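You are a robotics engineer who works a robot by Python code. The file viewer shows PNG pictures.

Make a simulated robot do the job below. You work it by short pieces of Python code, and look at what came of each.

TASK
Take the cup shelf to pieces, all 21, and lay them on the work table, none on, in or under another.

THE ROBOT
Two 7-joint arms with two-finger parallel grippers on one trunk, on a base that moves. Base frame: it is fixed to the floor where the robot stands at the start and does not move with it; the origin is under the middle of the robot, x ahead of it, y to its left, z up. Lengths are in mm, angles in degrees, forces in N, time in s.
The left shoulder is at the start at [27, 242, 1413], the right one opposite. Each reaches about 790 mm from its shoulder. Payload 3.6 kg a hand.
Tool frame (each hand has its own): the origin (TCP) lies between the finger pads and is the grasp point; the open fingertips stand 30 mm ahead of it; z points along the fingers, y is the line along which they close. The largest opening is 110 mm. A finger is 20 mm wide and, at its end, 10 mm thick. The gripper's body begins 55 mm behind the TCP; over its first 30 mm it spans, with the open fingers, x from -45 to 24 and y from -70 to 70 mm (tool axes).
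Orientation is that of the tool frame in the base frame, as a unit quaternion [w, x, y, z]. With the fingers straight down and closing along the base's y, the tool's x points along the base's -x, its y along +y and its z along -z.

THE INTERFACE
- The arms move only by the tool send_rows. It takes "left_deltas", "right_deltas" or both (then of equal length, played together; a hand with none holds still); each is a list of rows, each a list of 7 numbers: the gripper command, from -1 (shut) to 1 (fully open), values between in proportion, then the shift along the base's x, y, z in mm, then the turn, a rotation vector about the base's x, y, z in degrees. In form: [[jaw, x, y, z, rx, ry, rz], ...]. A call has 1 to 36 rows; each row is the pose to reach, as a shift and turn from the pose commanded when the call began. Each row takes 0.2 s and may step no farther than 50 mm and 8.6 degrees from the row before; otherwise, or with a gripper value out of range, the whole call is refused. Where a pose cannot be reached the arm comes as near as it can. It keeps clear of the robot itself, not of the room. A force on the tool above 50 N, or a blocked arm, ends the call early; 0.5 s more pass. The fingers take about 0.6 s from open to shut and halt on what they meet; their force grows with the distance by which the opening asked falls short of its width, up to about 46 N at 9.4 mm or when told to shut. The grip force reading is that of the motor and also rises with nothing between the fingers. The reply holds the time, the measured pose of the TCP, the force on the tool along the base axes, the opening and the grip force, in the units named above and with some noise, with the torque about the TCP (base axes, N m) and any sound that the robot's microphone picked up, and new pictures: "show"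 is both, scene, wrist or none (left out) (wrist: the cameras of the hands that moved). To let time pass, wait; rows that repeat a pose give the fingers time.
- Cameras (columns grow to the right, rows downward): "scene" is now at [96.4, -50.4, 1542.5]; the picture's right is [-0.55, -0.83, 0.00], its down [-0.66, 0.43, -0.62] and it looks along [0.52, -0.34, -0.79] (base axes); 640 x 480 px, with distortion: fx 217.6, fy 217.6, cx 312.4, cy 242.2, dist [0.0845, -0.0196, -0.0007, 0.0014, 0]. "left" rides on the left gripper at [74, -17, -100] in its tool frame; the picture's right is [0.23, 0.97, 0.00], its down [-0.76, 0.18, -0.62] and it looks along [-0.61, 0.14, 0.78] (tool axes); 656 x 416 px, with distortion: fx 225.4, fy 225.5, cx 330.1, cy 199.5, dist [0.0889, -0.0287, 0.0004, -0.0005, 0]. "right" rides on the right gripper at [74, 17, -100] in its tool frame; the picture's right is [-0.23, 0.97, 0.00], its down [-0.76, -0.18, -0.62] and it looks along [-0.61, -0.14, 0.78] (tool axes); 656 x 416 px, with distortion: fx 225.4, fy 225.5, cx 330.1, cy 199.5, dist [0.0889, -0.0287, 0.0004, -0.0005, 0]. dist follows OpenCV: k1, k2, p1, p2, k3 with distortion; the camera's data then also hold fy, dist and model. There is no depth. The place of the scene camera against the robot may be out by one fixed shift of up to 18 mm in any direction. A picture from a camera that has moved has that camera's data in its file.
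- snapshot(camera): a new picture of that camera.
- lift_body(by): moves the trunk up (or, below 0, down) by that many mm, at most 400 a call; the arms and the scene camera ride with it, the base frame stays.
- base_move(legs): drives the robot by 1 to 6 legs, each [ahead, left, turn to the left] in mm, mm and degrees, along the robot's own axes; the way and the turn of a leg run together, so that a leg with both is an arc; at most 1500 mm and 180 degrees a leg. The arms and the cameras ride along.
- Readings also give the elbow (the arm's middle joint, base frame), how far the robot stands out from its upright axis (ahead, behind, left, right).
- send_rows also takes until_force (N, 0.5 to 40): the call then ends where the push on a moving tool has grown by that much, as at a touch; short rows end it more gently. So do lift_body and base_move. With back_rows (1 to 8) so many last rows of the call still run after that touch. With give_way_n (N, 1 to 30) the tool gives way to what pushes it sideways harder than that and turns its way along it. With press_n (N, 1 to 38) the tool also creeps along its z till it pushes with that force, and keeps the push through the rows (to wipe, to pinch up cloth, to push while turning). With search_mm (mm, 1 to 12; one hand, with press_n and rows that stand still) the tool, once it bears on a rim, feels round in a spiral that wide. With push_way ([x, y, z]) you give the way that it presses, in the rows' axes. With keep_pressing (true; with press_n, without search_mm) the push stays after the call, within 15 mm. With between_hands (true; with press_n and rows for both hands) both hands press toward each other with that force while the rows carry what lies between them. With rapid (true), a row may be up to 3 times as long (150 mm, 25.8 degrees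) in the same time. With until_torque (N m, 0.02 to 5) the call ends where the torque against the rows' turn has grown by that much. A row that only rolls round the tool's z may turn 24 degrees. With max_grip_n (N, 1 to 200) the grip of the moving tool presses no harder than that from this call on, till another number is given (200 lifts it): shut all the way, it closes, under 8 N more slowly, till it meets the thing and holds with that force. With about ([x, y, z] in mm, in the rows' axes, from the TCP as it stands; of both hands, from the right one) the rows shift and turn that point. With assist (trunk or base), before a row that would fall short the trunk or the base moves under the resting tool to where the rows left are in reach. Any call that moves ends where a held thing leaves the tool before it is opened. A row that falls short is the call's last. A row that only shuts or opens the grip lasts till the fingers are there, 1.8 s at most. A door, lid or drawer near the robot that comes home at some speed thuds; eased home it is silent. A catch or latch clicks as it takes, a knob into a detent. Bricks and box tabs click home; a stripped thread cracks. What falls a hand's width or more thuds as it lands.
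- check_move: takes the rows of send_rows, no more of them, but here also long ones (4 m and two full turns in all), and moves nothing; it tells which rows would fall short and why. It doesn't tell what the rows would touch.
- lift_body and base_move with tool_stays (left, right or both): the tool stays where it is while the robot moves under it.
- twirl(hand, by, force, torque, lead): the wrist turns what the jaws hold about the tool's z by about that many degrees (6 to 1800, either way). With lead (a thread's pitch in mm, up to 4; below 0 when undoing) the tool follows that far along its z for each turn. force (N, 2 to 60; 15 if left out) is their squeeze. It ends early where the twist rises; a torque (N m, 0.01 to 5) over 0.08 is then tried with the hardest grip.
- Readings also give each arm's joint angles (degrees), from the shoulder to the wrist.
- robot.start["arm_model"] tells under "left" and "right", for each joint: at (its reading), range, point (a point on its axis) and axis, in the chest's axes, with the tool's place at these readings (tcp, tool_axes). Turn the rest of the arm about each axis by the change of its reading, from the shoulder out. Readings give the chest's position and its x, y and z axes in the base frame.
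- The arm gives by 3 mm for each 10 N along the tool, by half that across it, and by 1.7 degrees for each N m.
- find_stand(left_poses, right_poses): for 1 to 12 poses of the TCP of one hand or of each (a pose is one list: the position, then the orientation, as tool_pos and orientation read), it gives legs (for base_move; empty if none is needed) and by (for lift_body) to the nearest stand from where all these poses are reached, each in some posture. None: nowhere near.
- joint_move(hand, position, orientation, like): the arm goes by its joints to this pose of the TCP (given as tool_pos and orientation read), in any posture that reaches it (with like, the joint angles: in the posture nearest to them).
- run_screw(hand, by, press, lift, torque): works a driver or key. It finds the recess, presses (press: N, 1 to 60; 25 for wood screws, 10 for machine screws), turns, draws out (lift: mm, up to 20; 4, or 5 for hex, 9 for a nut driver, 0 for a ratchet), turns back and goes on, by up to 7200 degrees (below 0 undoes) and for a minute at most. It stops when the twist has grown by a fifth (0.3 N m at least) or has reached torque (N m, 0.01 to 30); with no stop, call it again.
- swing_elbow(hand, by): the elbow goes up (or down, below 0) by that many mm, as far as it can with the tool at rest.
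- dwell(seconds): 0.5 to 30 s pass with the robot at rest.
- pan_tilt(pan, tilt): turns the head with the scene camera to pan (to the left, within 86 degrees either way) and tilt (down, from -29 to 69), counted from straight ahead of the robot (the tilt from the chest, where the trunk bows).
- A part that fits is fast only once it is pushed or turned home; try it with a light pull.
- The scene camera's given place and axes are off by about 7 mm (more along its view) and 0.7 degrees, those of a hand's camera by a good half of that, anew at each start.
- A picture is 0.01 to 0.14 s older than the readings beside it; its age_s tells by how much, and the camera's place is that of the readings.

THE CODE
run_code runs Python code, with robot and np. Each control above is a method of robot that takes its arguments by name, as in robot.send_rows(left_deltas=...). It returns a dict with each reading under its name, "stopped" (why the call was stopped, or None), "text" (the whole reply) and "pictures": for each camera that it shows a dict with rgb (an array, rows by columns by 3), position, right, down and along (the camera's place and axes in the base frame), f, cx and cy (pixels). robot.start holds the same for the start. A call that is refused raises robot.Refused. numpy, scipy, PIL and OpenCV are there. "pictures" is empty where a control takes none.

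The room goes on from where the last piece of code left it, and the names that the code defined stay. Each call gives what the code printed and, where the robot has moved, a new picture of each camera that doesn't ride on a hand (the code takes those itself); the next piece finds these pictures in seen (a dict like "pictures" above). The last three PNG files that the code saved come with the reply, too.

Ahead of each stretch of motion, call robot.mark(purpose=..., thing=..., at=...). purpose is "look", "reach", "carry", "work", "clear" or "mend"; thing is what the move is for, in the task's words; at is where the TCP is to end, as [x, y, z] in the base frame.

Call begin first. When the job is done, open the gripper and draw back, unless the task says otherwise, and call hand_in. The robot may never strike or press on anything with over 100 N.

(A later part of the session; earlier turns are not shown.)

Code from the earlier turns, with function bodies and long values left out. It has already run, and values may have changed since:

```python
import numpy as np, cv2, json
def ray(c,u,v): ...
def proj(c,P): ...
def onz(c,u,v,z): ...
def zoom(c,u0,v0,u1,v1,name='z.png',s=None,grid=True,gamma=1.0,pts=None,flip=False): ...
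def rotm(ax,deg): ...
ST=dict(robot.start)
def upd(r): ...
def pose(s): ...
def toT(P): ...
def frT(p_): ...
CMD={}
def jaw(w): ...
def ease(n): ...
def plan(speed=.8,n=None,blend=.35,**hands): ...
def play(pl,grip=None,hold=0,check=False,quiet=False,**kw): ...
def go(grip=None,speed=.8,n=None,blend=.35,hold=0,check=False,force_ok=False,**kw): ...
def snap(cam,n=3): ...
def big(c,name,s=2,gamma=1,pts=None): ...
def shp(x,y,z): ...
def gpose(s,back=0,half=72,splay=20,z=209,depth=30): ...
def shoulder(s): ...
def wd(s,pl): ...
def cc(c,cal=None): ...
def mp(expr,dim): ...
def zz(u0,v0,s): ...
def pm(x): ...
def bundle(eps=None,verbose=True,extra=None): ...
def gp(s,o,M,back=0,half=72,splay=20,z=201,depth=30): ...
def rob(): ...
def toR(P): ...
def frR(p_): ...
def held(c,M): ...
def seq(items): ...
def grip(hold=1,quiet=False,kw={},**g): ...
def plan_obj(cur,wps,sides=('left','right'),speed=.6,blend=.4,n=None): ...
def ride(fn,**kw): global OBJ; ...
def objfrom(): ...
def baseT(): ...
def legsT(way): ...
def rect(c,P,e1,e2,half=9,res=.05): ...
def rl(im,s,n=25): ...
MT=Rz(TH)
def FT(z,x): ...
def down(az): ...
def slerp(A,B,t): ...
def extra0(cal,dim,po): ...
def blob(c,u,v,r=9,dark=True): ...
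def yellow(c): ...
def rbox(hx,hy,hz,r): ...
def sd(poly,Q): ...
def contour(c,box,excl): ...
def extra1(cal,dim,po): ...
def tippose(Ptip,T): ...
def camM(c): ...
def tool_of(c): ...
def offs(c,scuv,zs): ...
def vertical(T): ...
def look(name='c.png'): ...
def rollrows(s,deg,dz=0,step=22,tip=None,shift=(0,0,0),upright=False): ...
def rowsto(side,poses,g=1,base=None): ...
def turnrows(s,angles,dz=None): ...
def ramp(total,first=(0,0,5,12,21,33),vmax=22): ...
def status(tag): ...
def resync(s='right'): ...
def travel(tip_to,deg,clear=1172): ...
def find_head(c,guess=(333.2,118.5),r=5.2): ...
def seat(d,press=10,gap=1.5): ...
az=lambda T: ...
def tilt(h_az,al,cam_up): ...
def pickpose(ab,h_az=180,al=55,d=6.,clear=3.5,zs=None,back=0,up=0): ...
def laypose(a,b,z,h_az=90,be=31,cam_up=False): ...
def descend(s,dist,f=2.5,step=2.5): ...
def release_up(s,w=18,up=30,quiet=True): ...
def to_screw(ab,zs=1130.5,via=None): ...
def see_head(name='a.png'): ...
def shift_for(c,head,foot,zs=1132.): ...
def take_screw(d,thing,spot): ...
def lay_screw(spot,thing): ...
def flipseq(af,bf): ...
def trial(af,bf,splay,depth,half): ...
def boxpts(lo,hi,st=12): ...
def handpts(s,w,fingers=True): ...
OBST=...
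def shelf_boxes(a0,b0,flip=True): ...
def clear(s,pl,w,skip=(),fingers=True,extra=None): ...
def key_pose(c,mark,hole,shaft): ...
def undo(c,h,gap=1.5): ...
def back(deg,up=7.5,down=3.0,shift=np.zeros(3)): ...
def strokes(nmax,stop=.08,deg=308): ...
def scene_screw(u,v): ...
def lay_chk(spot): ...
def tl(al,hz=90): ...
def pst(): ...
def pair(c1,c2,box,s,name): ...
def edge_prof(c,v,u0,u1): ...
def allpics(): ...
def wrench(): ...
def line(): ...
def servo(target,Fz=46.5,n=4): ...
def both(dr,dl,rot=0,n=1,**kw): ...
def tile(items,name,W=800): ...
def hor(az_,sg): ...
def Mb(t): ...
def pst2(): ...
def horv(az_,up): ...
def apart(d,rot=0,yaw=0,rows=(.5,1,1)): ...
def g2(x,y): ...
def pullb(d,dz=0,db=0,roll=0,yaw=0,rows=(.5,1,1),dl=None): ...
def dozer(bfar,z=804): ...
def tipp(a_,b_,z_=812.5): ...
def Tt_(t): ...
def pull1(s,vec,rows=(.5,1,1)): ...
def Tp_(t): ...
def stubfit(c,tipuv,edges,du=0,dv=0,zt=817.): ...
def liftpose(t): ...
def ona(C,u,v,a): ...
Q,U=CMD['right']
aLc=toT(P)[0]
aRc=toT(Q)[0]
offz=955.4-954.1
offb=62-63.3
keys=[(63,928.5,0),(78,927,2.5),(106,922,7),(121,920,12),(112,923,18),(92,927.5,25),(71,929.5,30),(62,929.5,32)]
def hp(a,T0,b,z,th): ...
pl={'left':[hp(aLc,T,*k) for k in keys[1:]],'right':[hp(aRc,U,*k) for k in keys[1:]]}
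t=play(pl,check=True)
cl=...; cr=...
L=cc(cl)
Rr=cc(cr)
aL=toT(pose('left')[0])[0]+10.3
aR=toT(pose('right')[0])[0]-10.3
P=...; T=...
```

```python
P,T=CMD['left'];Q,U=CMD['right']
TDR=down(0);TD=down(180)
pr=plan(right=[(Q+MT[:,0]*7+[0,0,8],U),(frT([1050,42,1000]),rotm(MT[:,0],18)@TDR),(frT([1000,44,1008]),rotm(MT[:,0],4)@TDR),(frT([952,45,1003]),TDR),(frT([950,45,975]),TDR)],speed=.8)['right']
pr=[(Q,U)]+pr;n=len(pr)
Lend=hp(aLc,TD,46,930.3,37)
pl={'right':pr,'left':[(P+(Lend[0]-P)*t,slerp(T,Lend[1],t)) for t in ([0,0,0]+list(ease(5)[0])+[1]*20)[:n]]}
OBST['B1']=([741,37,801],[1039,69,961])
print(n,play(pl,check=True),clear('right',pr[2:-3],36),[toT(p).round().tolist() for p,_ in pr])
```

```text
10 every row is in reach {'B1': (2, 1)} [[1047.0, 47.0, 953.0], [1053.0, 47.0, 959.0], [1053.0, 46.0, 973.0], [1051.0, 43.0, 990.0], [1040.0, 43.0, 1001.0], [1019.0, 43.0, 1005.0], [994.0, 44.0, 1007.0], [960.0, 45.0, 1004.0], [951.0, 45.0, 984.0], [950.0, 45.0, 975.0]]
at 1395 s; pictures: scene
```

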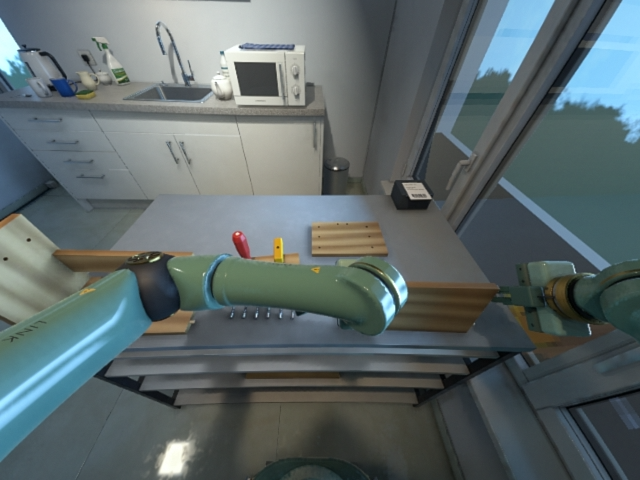

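```python
pr=plan(right=[(Q+MT[:,0]*9+[0,0,8],U),(frT([1057,42,1008]),rotm(MT[:,0],16)@TDR),(frT([1010,44,1016]),rotm(MT[:,0],4)@TDR),(frT([955,45,1012]),TDR),(frT([950,45,997]),TDR)],speed=.8)['right']
pr=[(Q,U)]+pr;n=len(pr)
pl={'right':pr,'left':[(P+(Lend[0]-P)*t,slerp(T,Lend[1],t)) for t in ([0,0,0]+list(ease(5)[0])+[1]*20)[:n]]}
print(n,play(pl,check=True),clear('right',pr[2:-1],36))
robot.mark(purpose='reach',thing='upper board',at=frT([950,45,930]).tolist())
r=play(pl,grip={'right':[jaw(20),jaw(26),jaw(30),jaw(36)]});pst2()
cl=snap('left');cr=snap('right');big(cl,'l.png');big(cr,'r.png')
```

```text
10 every row is in reach {'B1': (7, 0)}
t=1397.8 stopped=None
L p=[1070.3, -888.2, 952.2] F=[1.1, -1.1, 0.3] M=[-0.08, 0.04, 0.02] w=6.0 g=45.7 q=[72, 0, -91, 108, 79, -134, 60]
R p=[1288.0, -932.0, 996.2] F=[0.2, -0.1, 0.0] M=[-0.04, -0.01, 0.0] w=36.4 g=0.1 q=[54, 56, -43, 119, 128, -140, 15]
left joints allow a turn about the tool's z of: [230.0, -150.0]
right joints allow a turn about the tool's z of: [170.0, -200.0]
stops so far: 4, the hardest at 78 N
L [731.8  29.2 952.2] cmd [730.9  29.3 952. ] dR [-0.2 -0.   0.1] F [ 1.4 -0.8  0.3] M [-0.09  0.02  0.02] w 6.0
R [953.3  44.8 996.2] cmd [950.  45. 997.] dR [ 0.2  0.1 -0. ] F [ 0.2 -0.   0. ] M [-0.04 -0.02  0.  ] w 36.4
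at 1398 s; pictures: scene, l.png, r.png
```

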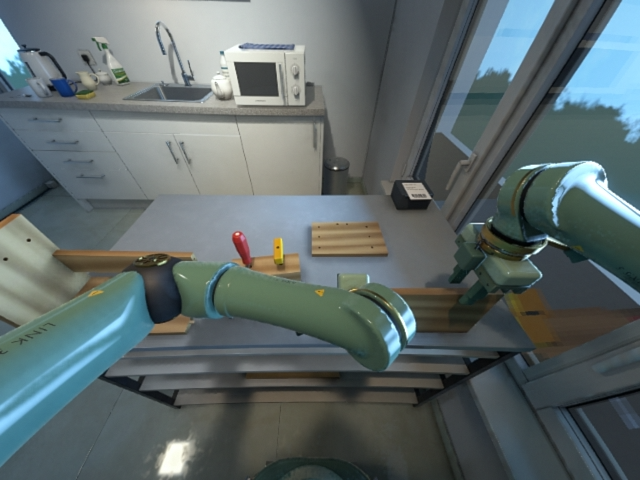

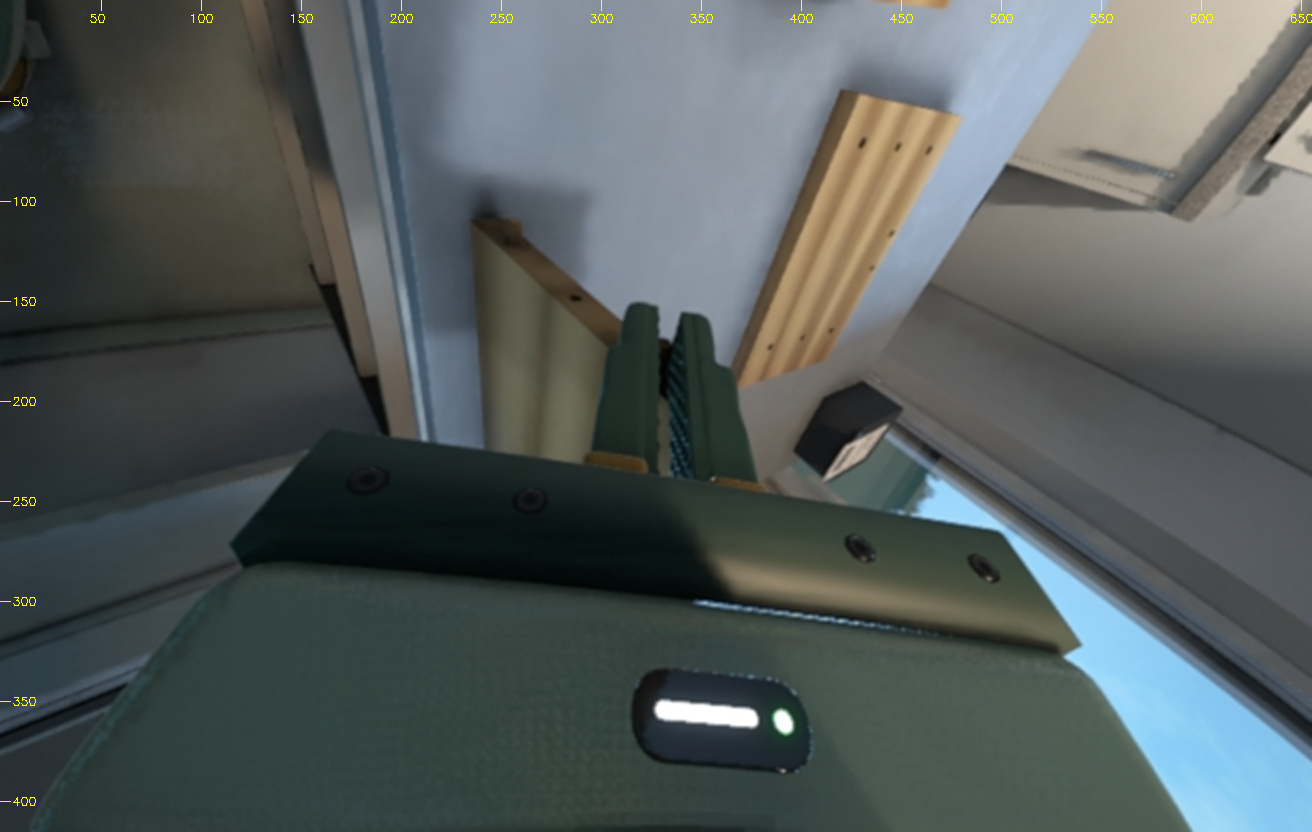

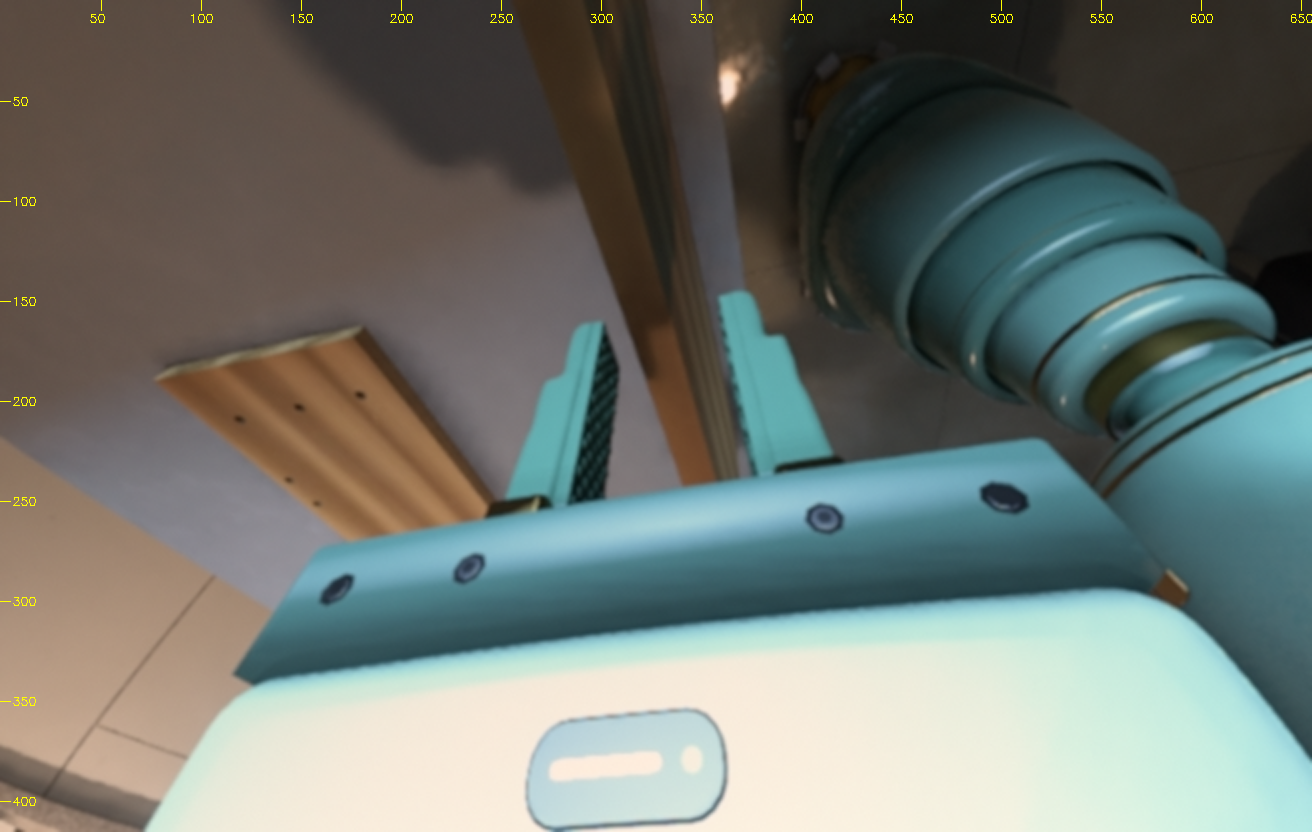

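```python
Rr=cc(cr)
E=[toT(onz(Rr,g2(x,y)[0]+2.9,g2(x,y)[1]+2.4,960)) for x,y in[(518,2),(583,2),(682,483),(716,479)]];print(np.round(E,1))
bm=np.mean([e[1] for e in E]);print(bm)
Q,U=CMD['right']
pl=plan(right=[(frT([949,bm,931]),U)],speed=.7)
r=play(pl,grip={'right':[jaw(36)]*(len(pl['right'])-1)+[jaw(26)]},quiet=True);print(r['stopped']);pst2()
r=grip(right=-1,quiet=True);print(r['stopped']);pst2()
```

```text
[[1038.5   59.2  960. ]
 [1035.3   45.   960. ]
 [ 866.5   55.   960. ]
 [ 865.8   39.2  960. ]]
49.598734106859155
None
L [732.1  29.3 952.6] cmd [730.9  29.3 952. ] dR [-0.  -0.1 -0. ] F [ 0.1  0.9 -0.3] M [ 0.02 -0.09 -0.02] w 6.0
R [951.6  50.3 931.7] cmd [949.   49.6 931. ] dR [-0.1  0.2 -0. ] F [-0.2 -0.1 -0.3] M [0.02 0.05 0.  ] w 26.1
None
L [731.9  30.7 952.1] cmd [730.9  29.3 952. ] dR [-0.1  0.   0. ] F [-1.4  3.8 -0.6] M [-0.05 -0.    0.09] w 6.0
R [950.7  49.4 931.7] cmd [949.   49.6 931. ] dR [0.1 0.2 0.6] F [ 1.8 -1.4  0.3] M [0.2  0.13 0.45] w 16.1
at 1400 s; pictures: scene
```

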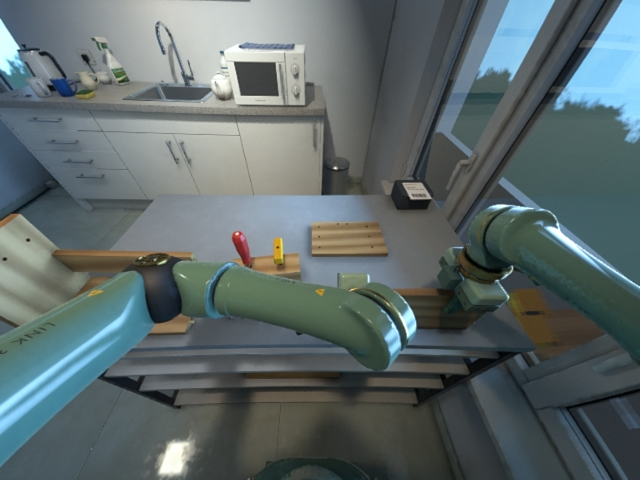

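```python
P,T=CMD['left']
robot.mark(purpose='reach',thing='dowel',at=frT([731,48.5,930]).tolist())
rows=[(P,T)]
for t in ease(7)[0]:
    Tn=rotm(MT[:,0],37*(1-t))@TD
    rows.append((frT([730.9-3*min(1,t*8),45+3.5*min(1,t*3),931.3-1.3*t])-25.6*(1-t)*Tn[:,2],Tn))
print([toT(p).round().tolist() for p,_ in rows],play({'left':rows},check=True))
r=play({'left':rows},grip={'left':[jaw(22)]},quiet=True);print(r['stopped']);pst2()
cl=snap('left',5);zoom(cl,270,130,400,250,'l.png',s=7,gamma=.7)
```

```text
[[731.0, 29.0, 952.0], [730.0, 32.0, 951.0], [728.0, 37.0, 949.0], [728.0, 43.0, 945.0], [728.0, 46.0, 940.0], [728.0, 48.0, 935.0], [728.0, 48.0, 931.0], [728.0, 48.0, 930.0]] every row is in reach
None
L [728.5  49.  929.2] cmd [727.9  48.5 930. ] dR [ 0.1  0.2 -0.1] F [0.4 0.5 0.9] M [-0.01 -0.02  0.01] w 22.3
R [950.9  49.7 931.7] cmd [949.   49.6 931. ] dR [-0.1  0.2 -0.2] F [ 0.3 -0.   0. ] M [-0.06 -0.03  0.01] w 16.1
at 1402 s; pictures: scene, l.png
```

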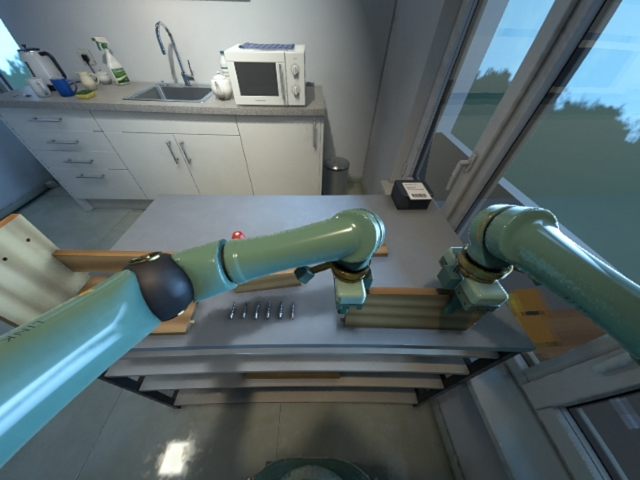

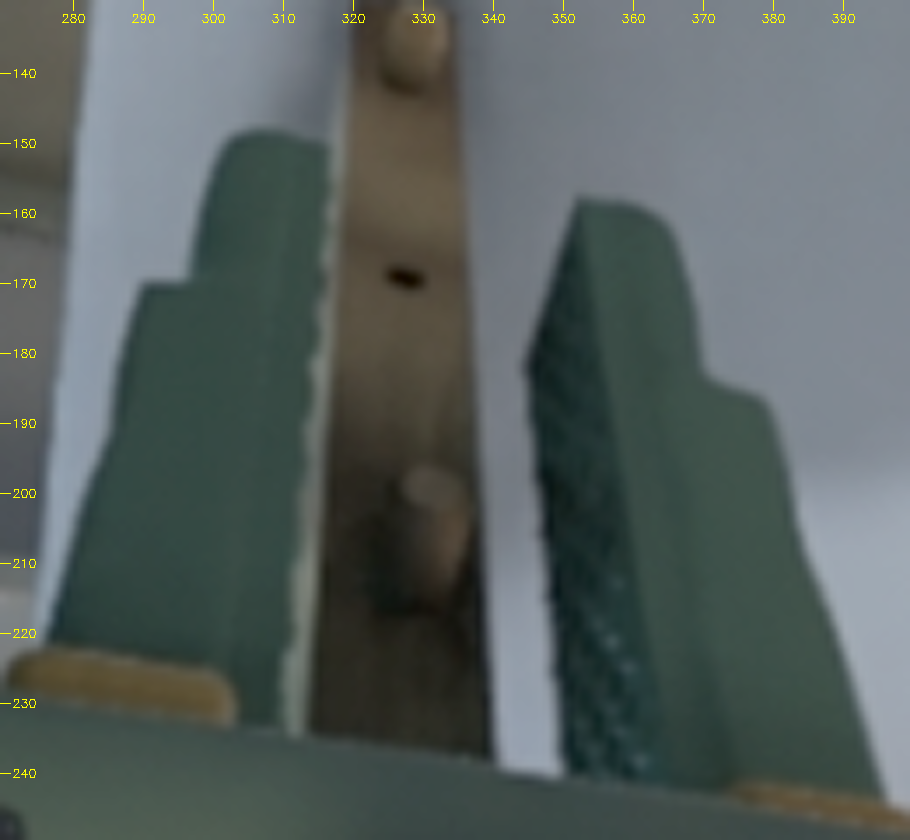

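```python
P,T=CMD['left']
r=play({'left':[(P+MT[:,0]*d,T) for d in(2.2,4,5.5)]},quiet=True,until_force=2.5);print(r['stopped']);pst2()
r=grip(left=-1,quiet=True);print(r['stopped'],ST['left_grasp_force']);pst2()
cl=snap('left',5);zoom(cl,270,130,400,250,'l.png',s=7,gamma=.7)
```

```text
None
L [734.6  48.  928. ] cmd [733.4  48.5 930. ] dR [ 0.1  0.2 -0. ] F [-0.1  0.1 -0.9] M [0.02 0.01 0.01] w 22.3
R [950.8  49.7 931.7] cmd [949.   49.6 931. ] dR [-0.1  0.2 -0.2] F [ 0.  -0.5  0.4] M [-0.03  0.06  0.01] w 16.1
None 45.7
L [734.4  48.7 929.8] cmd [733.4  48.5 930. ] dR [0.1 0.1 0.1] F [-2.8  0.7  1.3] M [-0.03 -0.14 -0.03] w 6.4
R [952.2  50.3 930.9] cmd [949.   49.6 931. ] dR [-0.   0.2  0.2] F [ 4.3 -1.3  0.1] M [0.2  0.42 0.13] w 16.1
at 1404 s; pictures: scene, l.png
```

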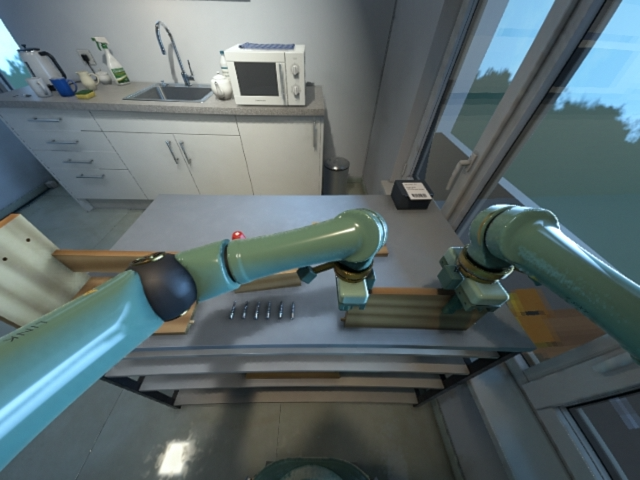

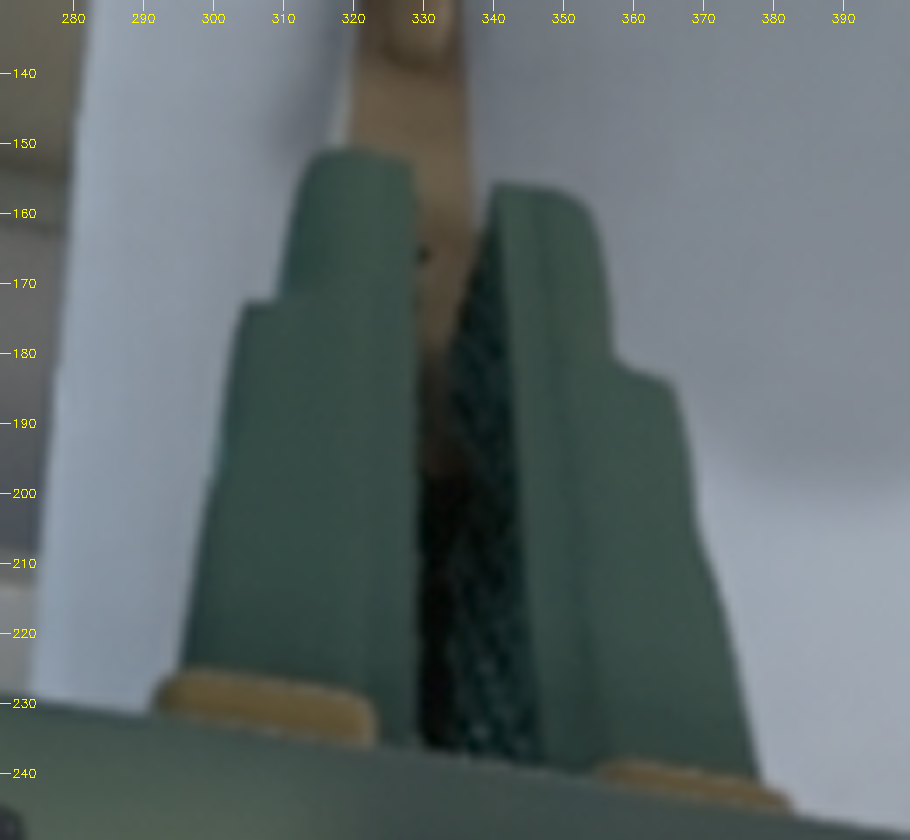

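```python
robot.mark(purpose='work',thing='dowel',at=frT([698,48.5,932]).tolist())
P,T=CMD['left'];Q,U=CMD['right'];ax=MT[:,0]
pl={'left':[(P-ax*36+[0,0,2],rotm(ax,8)@T)],'right':[(Q+ax*36+[0,0,2],U)]}
print(play(pl,check=True))
t0=ST['clock']
r=play(pl,quiet=True);print(t0,r['clock'],r['stopped']);pst2()
print([l for l in r['text'].split('\n') if 'sound' in l or 'heard' in l or 'stops' in l])
cl=snap('left');zoom(cl,250,110,420,260,'l.png',s=6,gamma=.6)
cs=snap('scene',6);zoom(cs,290,250,520,350,'s.png',s=6,gamma=.7)
```

```text
every row is in reach
1403.9 1404.9 stopped in row 1 (left hand): the held thing left the tool; the commanded pose is now the measured one
L [700.2  49.6 931.8] cmd [700.2  49.6 931.8] dR [0. 0. 0.] F [ 0.1  0.4 -0.4] M [ 0.    0.   -0.05] w 0.1
R [982.1  50.2 932.4] cmd [982.1  50.2 932.4] dR [0. 0. 0.] F [1.8 0.1 0.1] M [-0.01  0.14 -0.01] w 16.1
['stops so far: 4, the hardest at 78 N']
at 1405 s; pictures: scene, l.png, s.png
```

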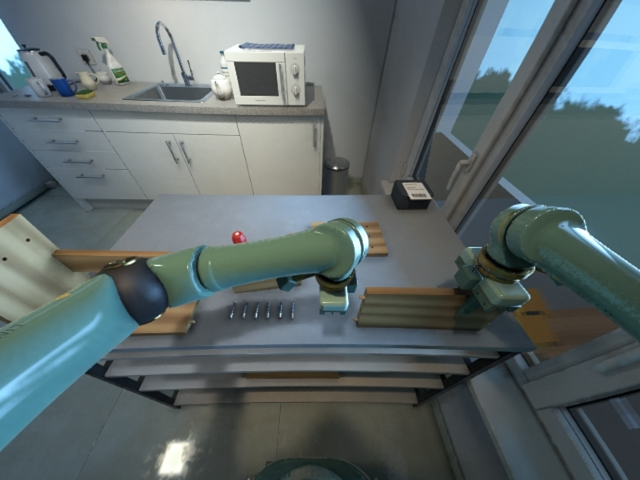

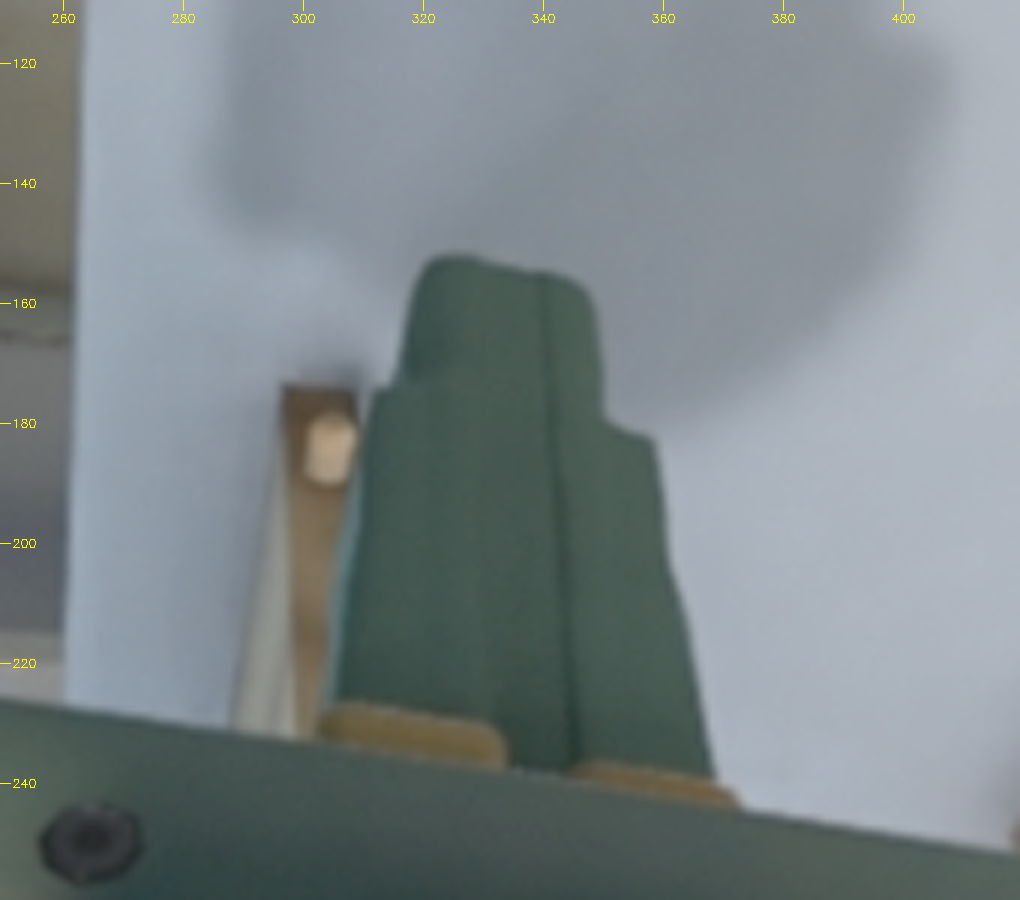

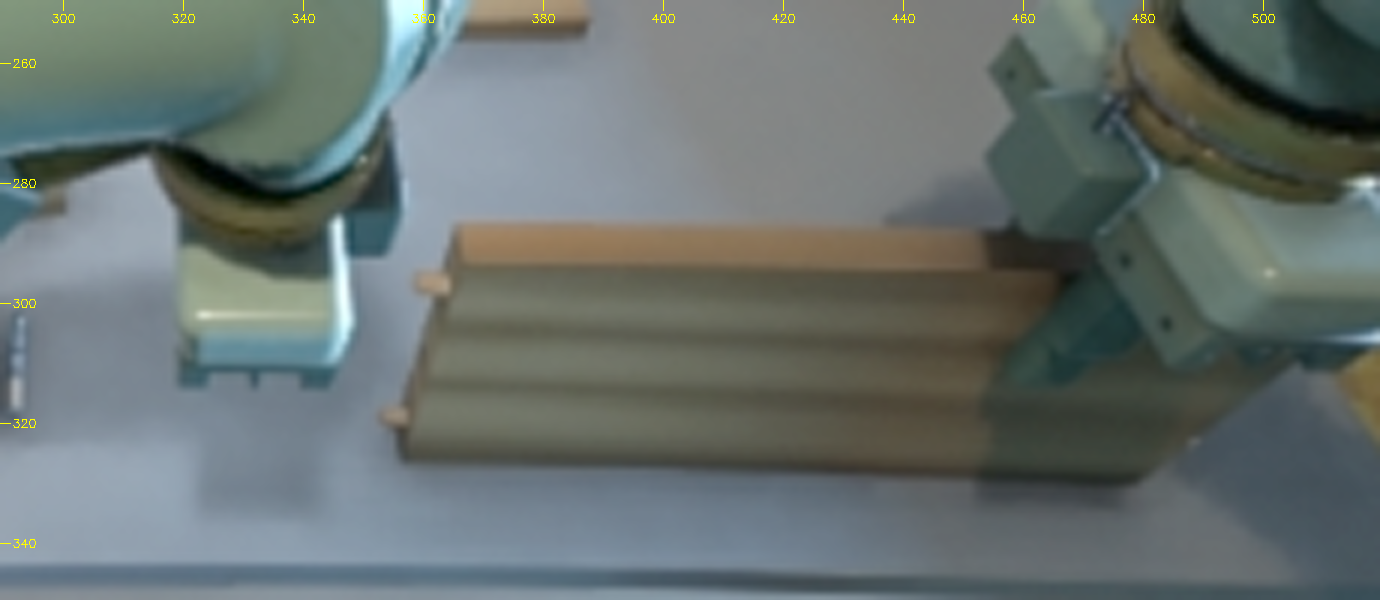

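```python
GAP=217.8
def regrip(dz=15,Ra=955,opn=18,over=.8,show=True):
    P,T=CMD['left'];Q,U=CMD['right']
    eR=toT(pose('right')[0])-toT(Q)
    Qn=frT([Ra,50,930.5]);Pn=frT([Ra-GAP-4,49.3,930+dz])
    pl=plan(left=[(Pn,TD)],right=[(Qn,TDR)],speed=.7);n=len(pl['left'])
    r=play(pl,grip={'left':[jaw(opn)]},quiet=True)
    if r['stopped']: print(r['stopped'])
    l,q=toT(pose('left')[0]),toT(pose('right')[0])
    d=np.array([q[0]-GAP+over-l[0],q[1]-1-l[1],0])
    P,T=CMD['left'];P1=P+MT@d
    r=play({'left':[(P1,T),(P1,T),(P1,T)]},grip={'left':[jaw(opn),jaw(opn-2),-1]},quiet=True)
    if r['stopped']: print(r['stopped'])
    if show: pst2()
robot.mark(purpose='mend',thing='dowel',at=frT([737,49,945]).tolist())
regrip()
cl=snap('left',5);zoom(cl,270,110,400,250,'l.png',s=6,gamma=.6)
```

```text
L [736.6  49.3 945.2] cmd [737.6  49.1 945. ] dR [-0.2  0.3 -0.1] F [-3.5 -0.5  2.3] M [-0.02  0.13 -0.04] w 6.2
R [956.7  48.8 931.9] cmd [955.   50.  930.5] dR [-0.   0.1 -0. ] F [1.4 0.8 1.1] M [-0.02 -0.04 -0.04] w 16.1
at 1407 s; pictures: scene, l.png
```

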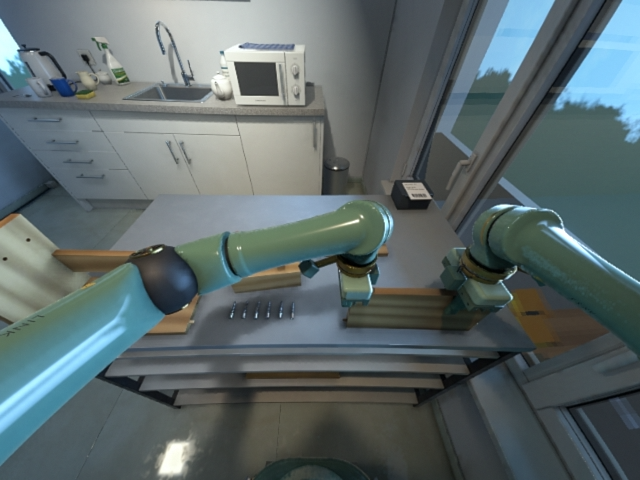

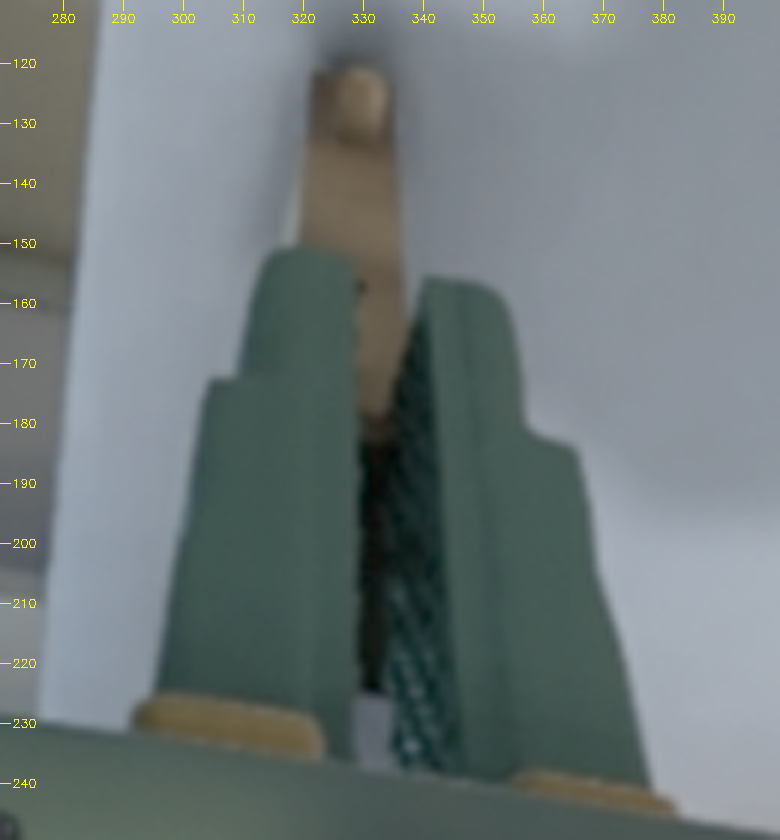

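```python
robot.mark(purpose='work',thing='dowel',at=frT([736,49,945]).tolist())
P0,T0=CMD['left'];P0=P0-MT[:,0]*1.2-[0,0,.6];D0=P0+15*T0[:,2]
def twistto(th,hold=1):
    Tn=rotm(MT[:,0],th)@T0
    r=play({'left':[(D0-15*Tn[:,2],Tn)]*hold},quiet=True)
    F=np.array(ST['left_force']);M=np.array(ST['left_torque']);P,T=pose('left')
    Md=M-np.cross(.015*T[:,2],F)
    print(th,r['clock'],'F',(F@MT).round(1),'M',(Md@MT).round(3),'w',ST['left_gripper_width'],'R M',(np.array(ST['right_torque'])@MT).round(2),r['stopped'])
    return r
for th in(6,12,18,24,30,36):
    r=twistto(th)
    if r['stopped']:break
cl=snap('left',5);zoom(cl,270,110,400,250,'l.png',s=6,gamma=.6)
```

```text
6 1407.8 F [-0.5 -0.4  0.5] M [-0.11  0.01 -0.01] w 6.2 R M [-0.1   0.05 -0.07] None
12 1408.4 F [-12.9  -4.4   2.4] M [0.17 0.59 0.12] w 6.1 R M [-0.2   0.43 -0.23] None
18 1408.9 F [-0.9  0.6  3.1] M [-0.04 -0.06 -0.01] w 6.0 R M [ 0.07 -0.03 -0.11] None
24 1409.5 F [0.1 0.7 3.6] M [0.01 0.03 0.06] w 6.0 R M [ 0.12 -0.58 -0.07] None
30 1410.2 F [1.3 1.3 2.7] M [-0.04  0.08  0.02] w 6.0 R M [ 0.07 -0.01  0.05] None
36 1410.8 F [-2.   0.8  5.1] M [-0.05 -0.04 -0.03] w 6.0 R M [-0.06  0.03 -0.09] None
at 1411 s; pictures: scene, l.png
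```

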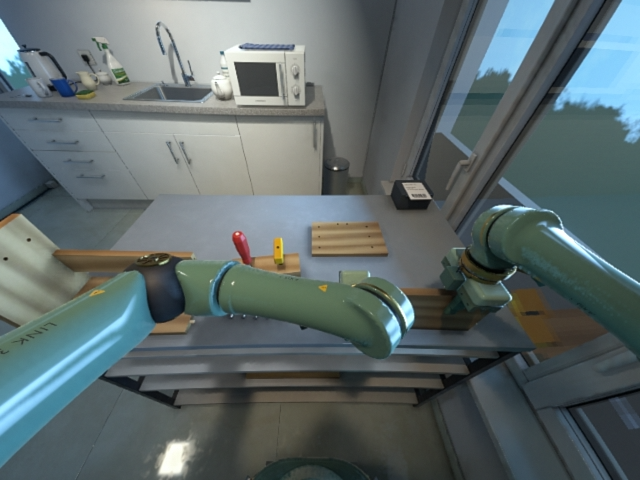

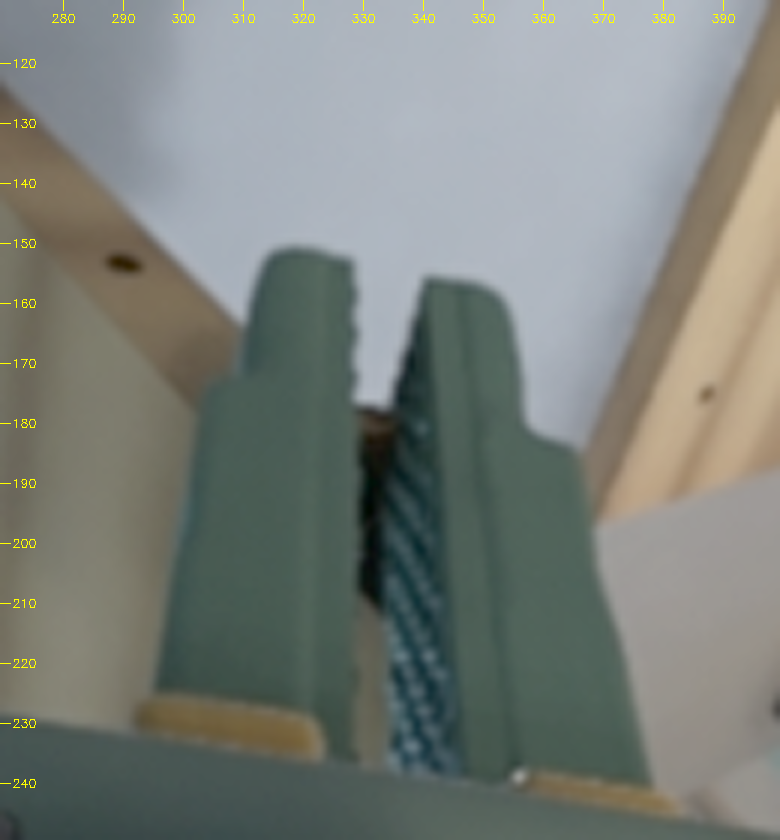

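```python
rows=[]
for t in ease(7)[0]:
    Tn=rotm(MT[:,0],36*(1-t))@T0;rows.append((D0+MT[:,0]*.8*t-15*Tn[:,2],Tn))
r=play({'left':rows},quiet=True);print(r['stopped']);pst2()
cl=snap('left',5);zoom(cl,270,110,400,250,'l0.png',s=6,gamma=.6)
def lever(angs,arm=30,dz=15,rapid=False,extra=None):
    P,T=CMD['left'];piv=P+MT[:,0]*10+np.array([0,0,arm-dz]);rows=[]
    for i,th in enumerate(angs):
        Rm=rotm(MT[:,1],th);rows.append((piv+Rm@(P-piv)+(0 if extra is None else extra[i]),Rm@T))
    t=play({'left':rows},check=True)
    if 'short' in t: print(t);return
    t0=ST['clock'];kw={'rapid':True} if rapid else {}
    r=play({'left':rows},quiet=True,**kw);print(t0,r['clock'],r['stopped']);pst2();return r
if ST['left_gripper_width']>5:
    r=lever([8.4,16.8])
    cl=snap('left',5);zoom(cl,270,110,400,250,'l.png',s=6,gamma=.6)
    cs=snap('scene',6);zoom(cs,290,250,520,350,'s.png',s=6,gamma=.7)
```

```text
None
L [736.8  48.  948.1] cmd [737.2  49.1 944.4] dR [ 0.  -0.1  0.1] F [-4.3 -1.7 11. ] M [-0.06 -0.06 -0.04] w 6.0
R [955.4  47.7 931.5] cmd [955.   50.  930.5] dR [-0.3  0.3 -0. ] F [ 1.6 -0.2  0.7] M [-0.19 -0.06 -0.18] w 16.1
1412.5 1413.2 None
L [734.6  48.5 949.2] cmd [733.3  49.1 947.9] dR [-0.2 -1.6 -0.1] F [ 1.2 -1.7  8.9] M [-0.14 -0.08  0.02] w 6.1
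R [955.   47.8 931.5] cmd [955.   50.  930.5] dR [-0.   0.3 -0.1] F [1.4 0.7 0.7] M [ 0.02  0.38 -0.1 ] w 16.1
at 1413 s; pictures: scene, l0.png, l.png, s.png
```

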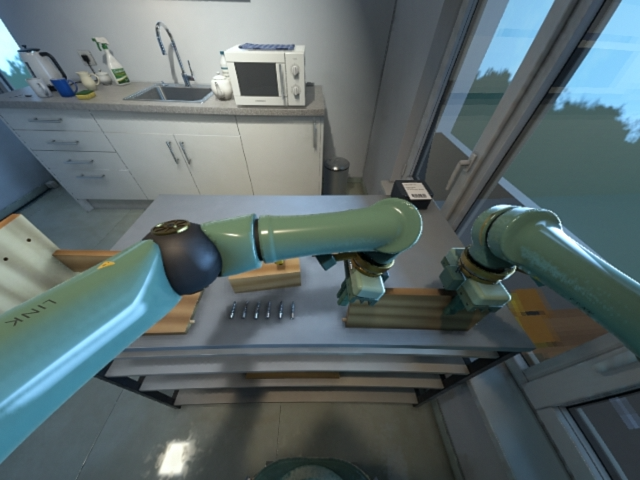

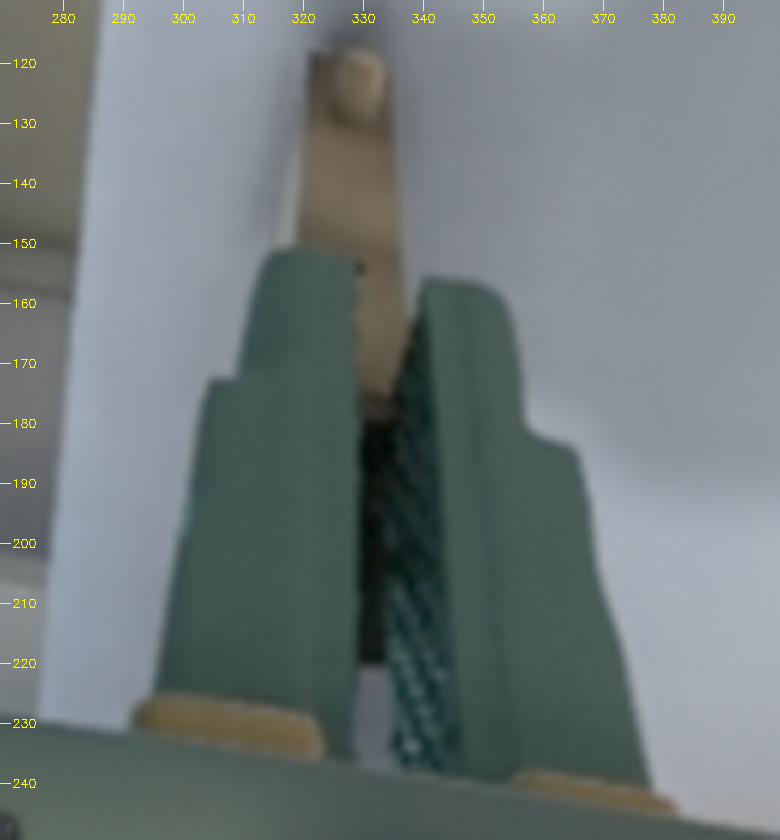

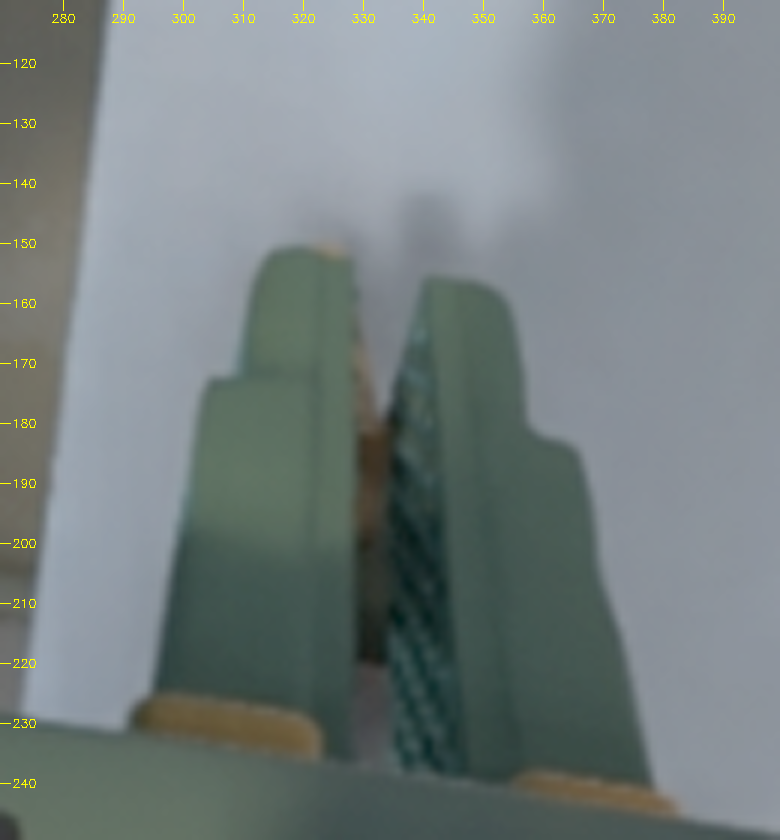

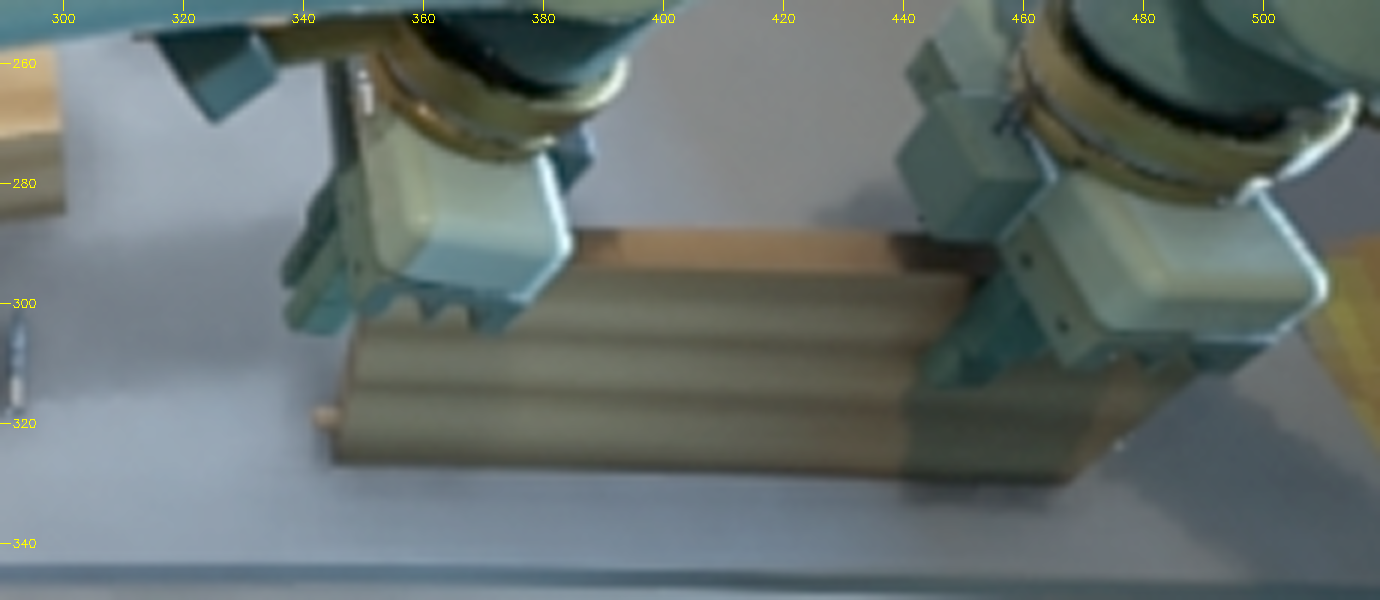

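```python
L=cc(cl)
fa=746.8-2.6
pts=[frT([fa-d,48.6,z]) for d in(0,5,10,15,20) for z in(934,)]+[frT([fa,48.6,960])]
print(np.round(proj(L,pts),1))
print(np.round(proj(L,[frT([fa-d,48.6,927]) for d in(0,5,10,15,20)]),1))
zoom(cl,310,160,355,230,'l.png',s=14,gamma=.45)
```

```text
[[325.1 198.6]
 [326.6 191.7]
 [328.2 184.7]
 [329.8 177.4]
 [331.5 170. ]
 [326.6 217.5]]
[[324.7 194.5]
 [326.2 187.9]
 [327.7 181.1]
 [329.3 174.1]
 [330.9 166.9]]
at 1413 s; pictures: l.png
```

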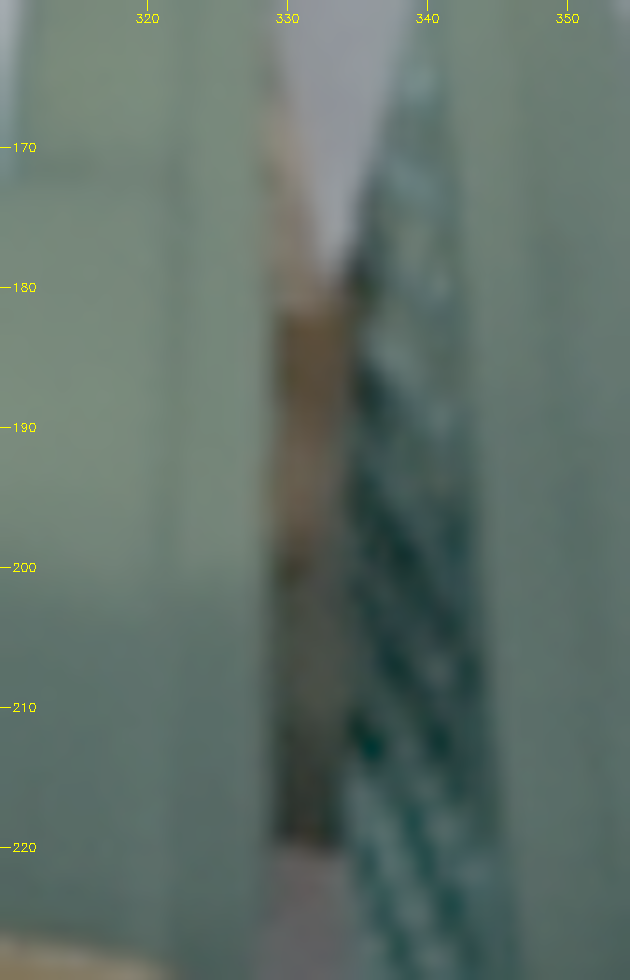

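```python
robot.mark(purpose='look',thing='dowel',at=frT([732,48.5,952]).tolist())
P,T=CMD['left']
pl=plan(left=[(frT([731.5,48.8,951]),TD)],speed=.7)
pl['left']=[(P-MT[:,0]*.5,T)]+pl['left']
r=play(pl,grip={'left':[jaw(14)]},quiet=True);print(r['stopped']);pst2()
cl=snap('left',5);zoom(cl,290,150,370,240,'l0.png',s=10,gamma=.6)
r=grip(left=-1,quiet=True);pst2()
def rd(tag):
    print(tag,ST['clock'],'L',toT(pose('left')[0]).round(1),'F',(np.array(ST['left_force'])@MT).round(1),'w',ST['left_gripper_width'],'g',ST['left_grasp_force'],'R',toT(pose('right')[0]).round(1),(np.array(ST['right_force'])@MT).round(1))
rd('shut')
P,T=CMD['left']
r=play({'left':[(P-[0,0,14],T)]},quiet=True);rd('pushed');print(r['stopped'])
for i in range(3):
    upd(robot.dwell(seconds=.5));rd('dwell')
```

```text
None
L [731.8  48.6 951. ] cmd [731.5  48.8 951. ] dR [ 0.1 -0.1 -0.1] F [ 0.  -0.1 -0.3] M [0.02 0.01 0.  ] w 14.0
R [955.4  48.1 931.5] cmd [955.   50.  930.5] dR [-0.   0.2 -0. ] F [ 1.1 -0.1  0.8] M [0.02 0.26 0.03] w 16.1
L [732.2  48.9 950.9] cmd [731.5  48.8 951. ] dR [ 0.1 -0.1 -0.1] F [ 0.1 -0.2  0. ] M [0.01 0.04 0.01] w 6.1
R [955.   48.2 931.5] cmd [955.   50.  930.5] dR [-0.1  0.2 -0. ] F [0.6 0.7 0.3] M [ 0.02  0.35 -0.05] w 16.1
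shut 1416.0 L [732.2  48.9 950.9] F [ 0.1 -0.2  0. ] w 6.1 g 46.7 R [955.   48.2 931.5] [0.6 0.7 0.3]
pushed 1416.6 L [731.4  49.2 948.1] F [-2.1 -0.5 27.4] w 6.2 g 45.9 R [955.3  48.  931.7] [ 0.1 -0.3  0.2]
None
dwell 1417.1 L [731.5  49.  947.7] F [ 3.2  2.3 12.4] w 6.1 g 45.8 R [955.2  47.8 931.8] [-2.2  0.7  1.1]
dwell 1417.6 L [732.1  49.  945.7] F [ 3.8  2.4 17. ] w 6.1 g 45.9 R [955.2  47.9 931.7] [-1.3 -2.7  5. ]
dwell 1418.1 L [733.5  48.6 945.4] F [-2.2  0.8 20.9] w 6.1 g 45.9 R [955.2  48.  931.8] [1.7 0.8 0.1]
at 1418 s; pictures: scene, l0.png
```

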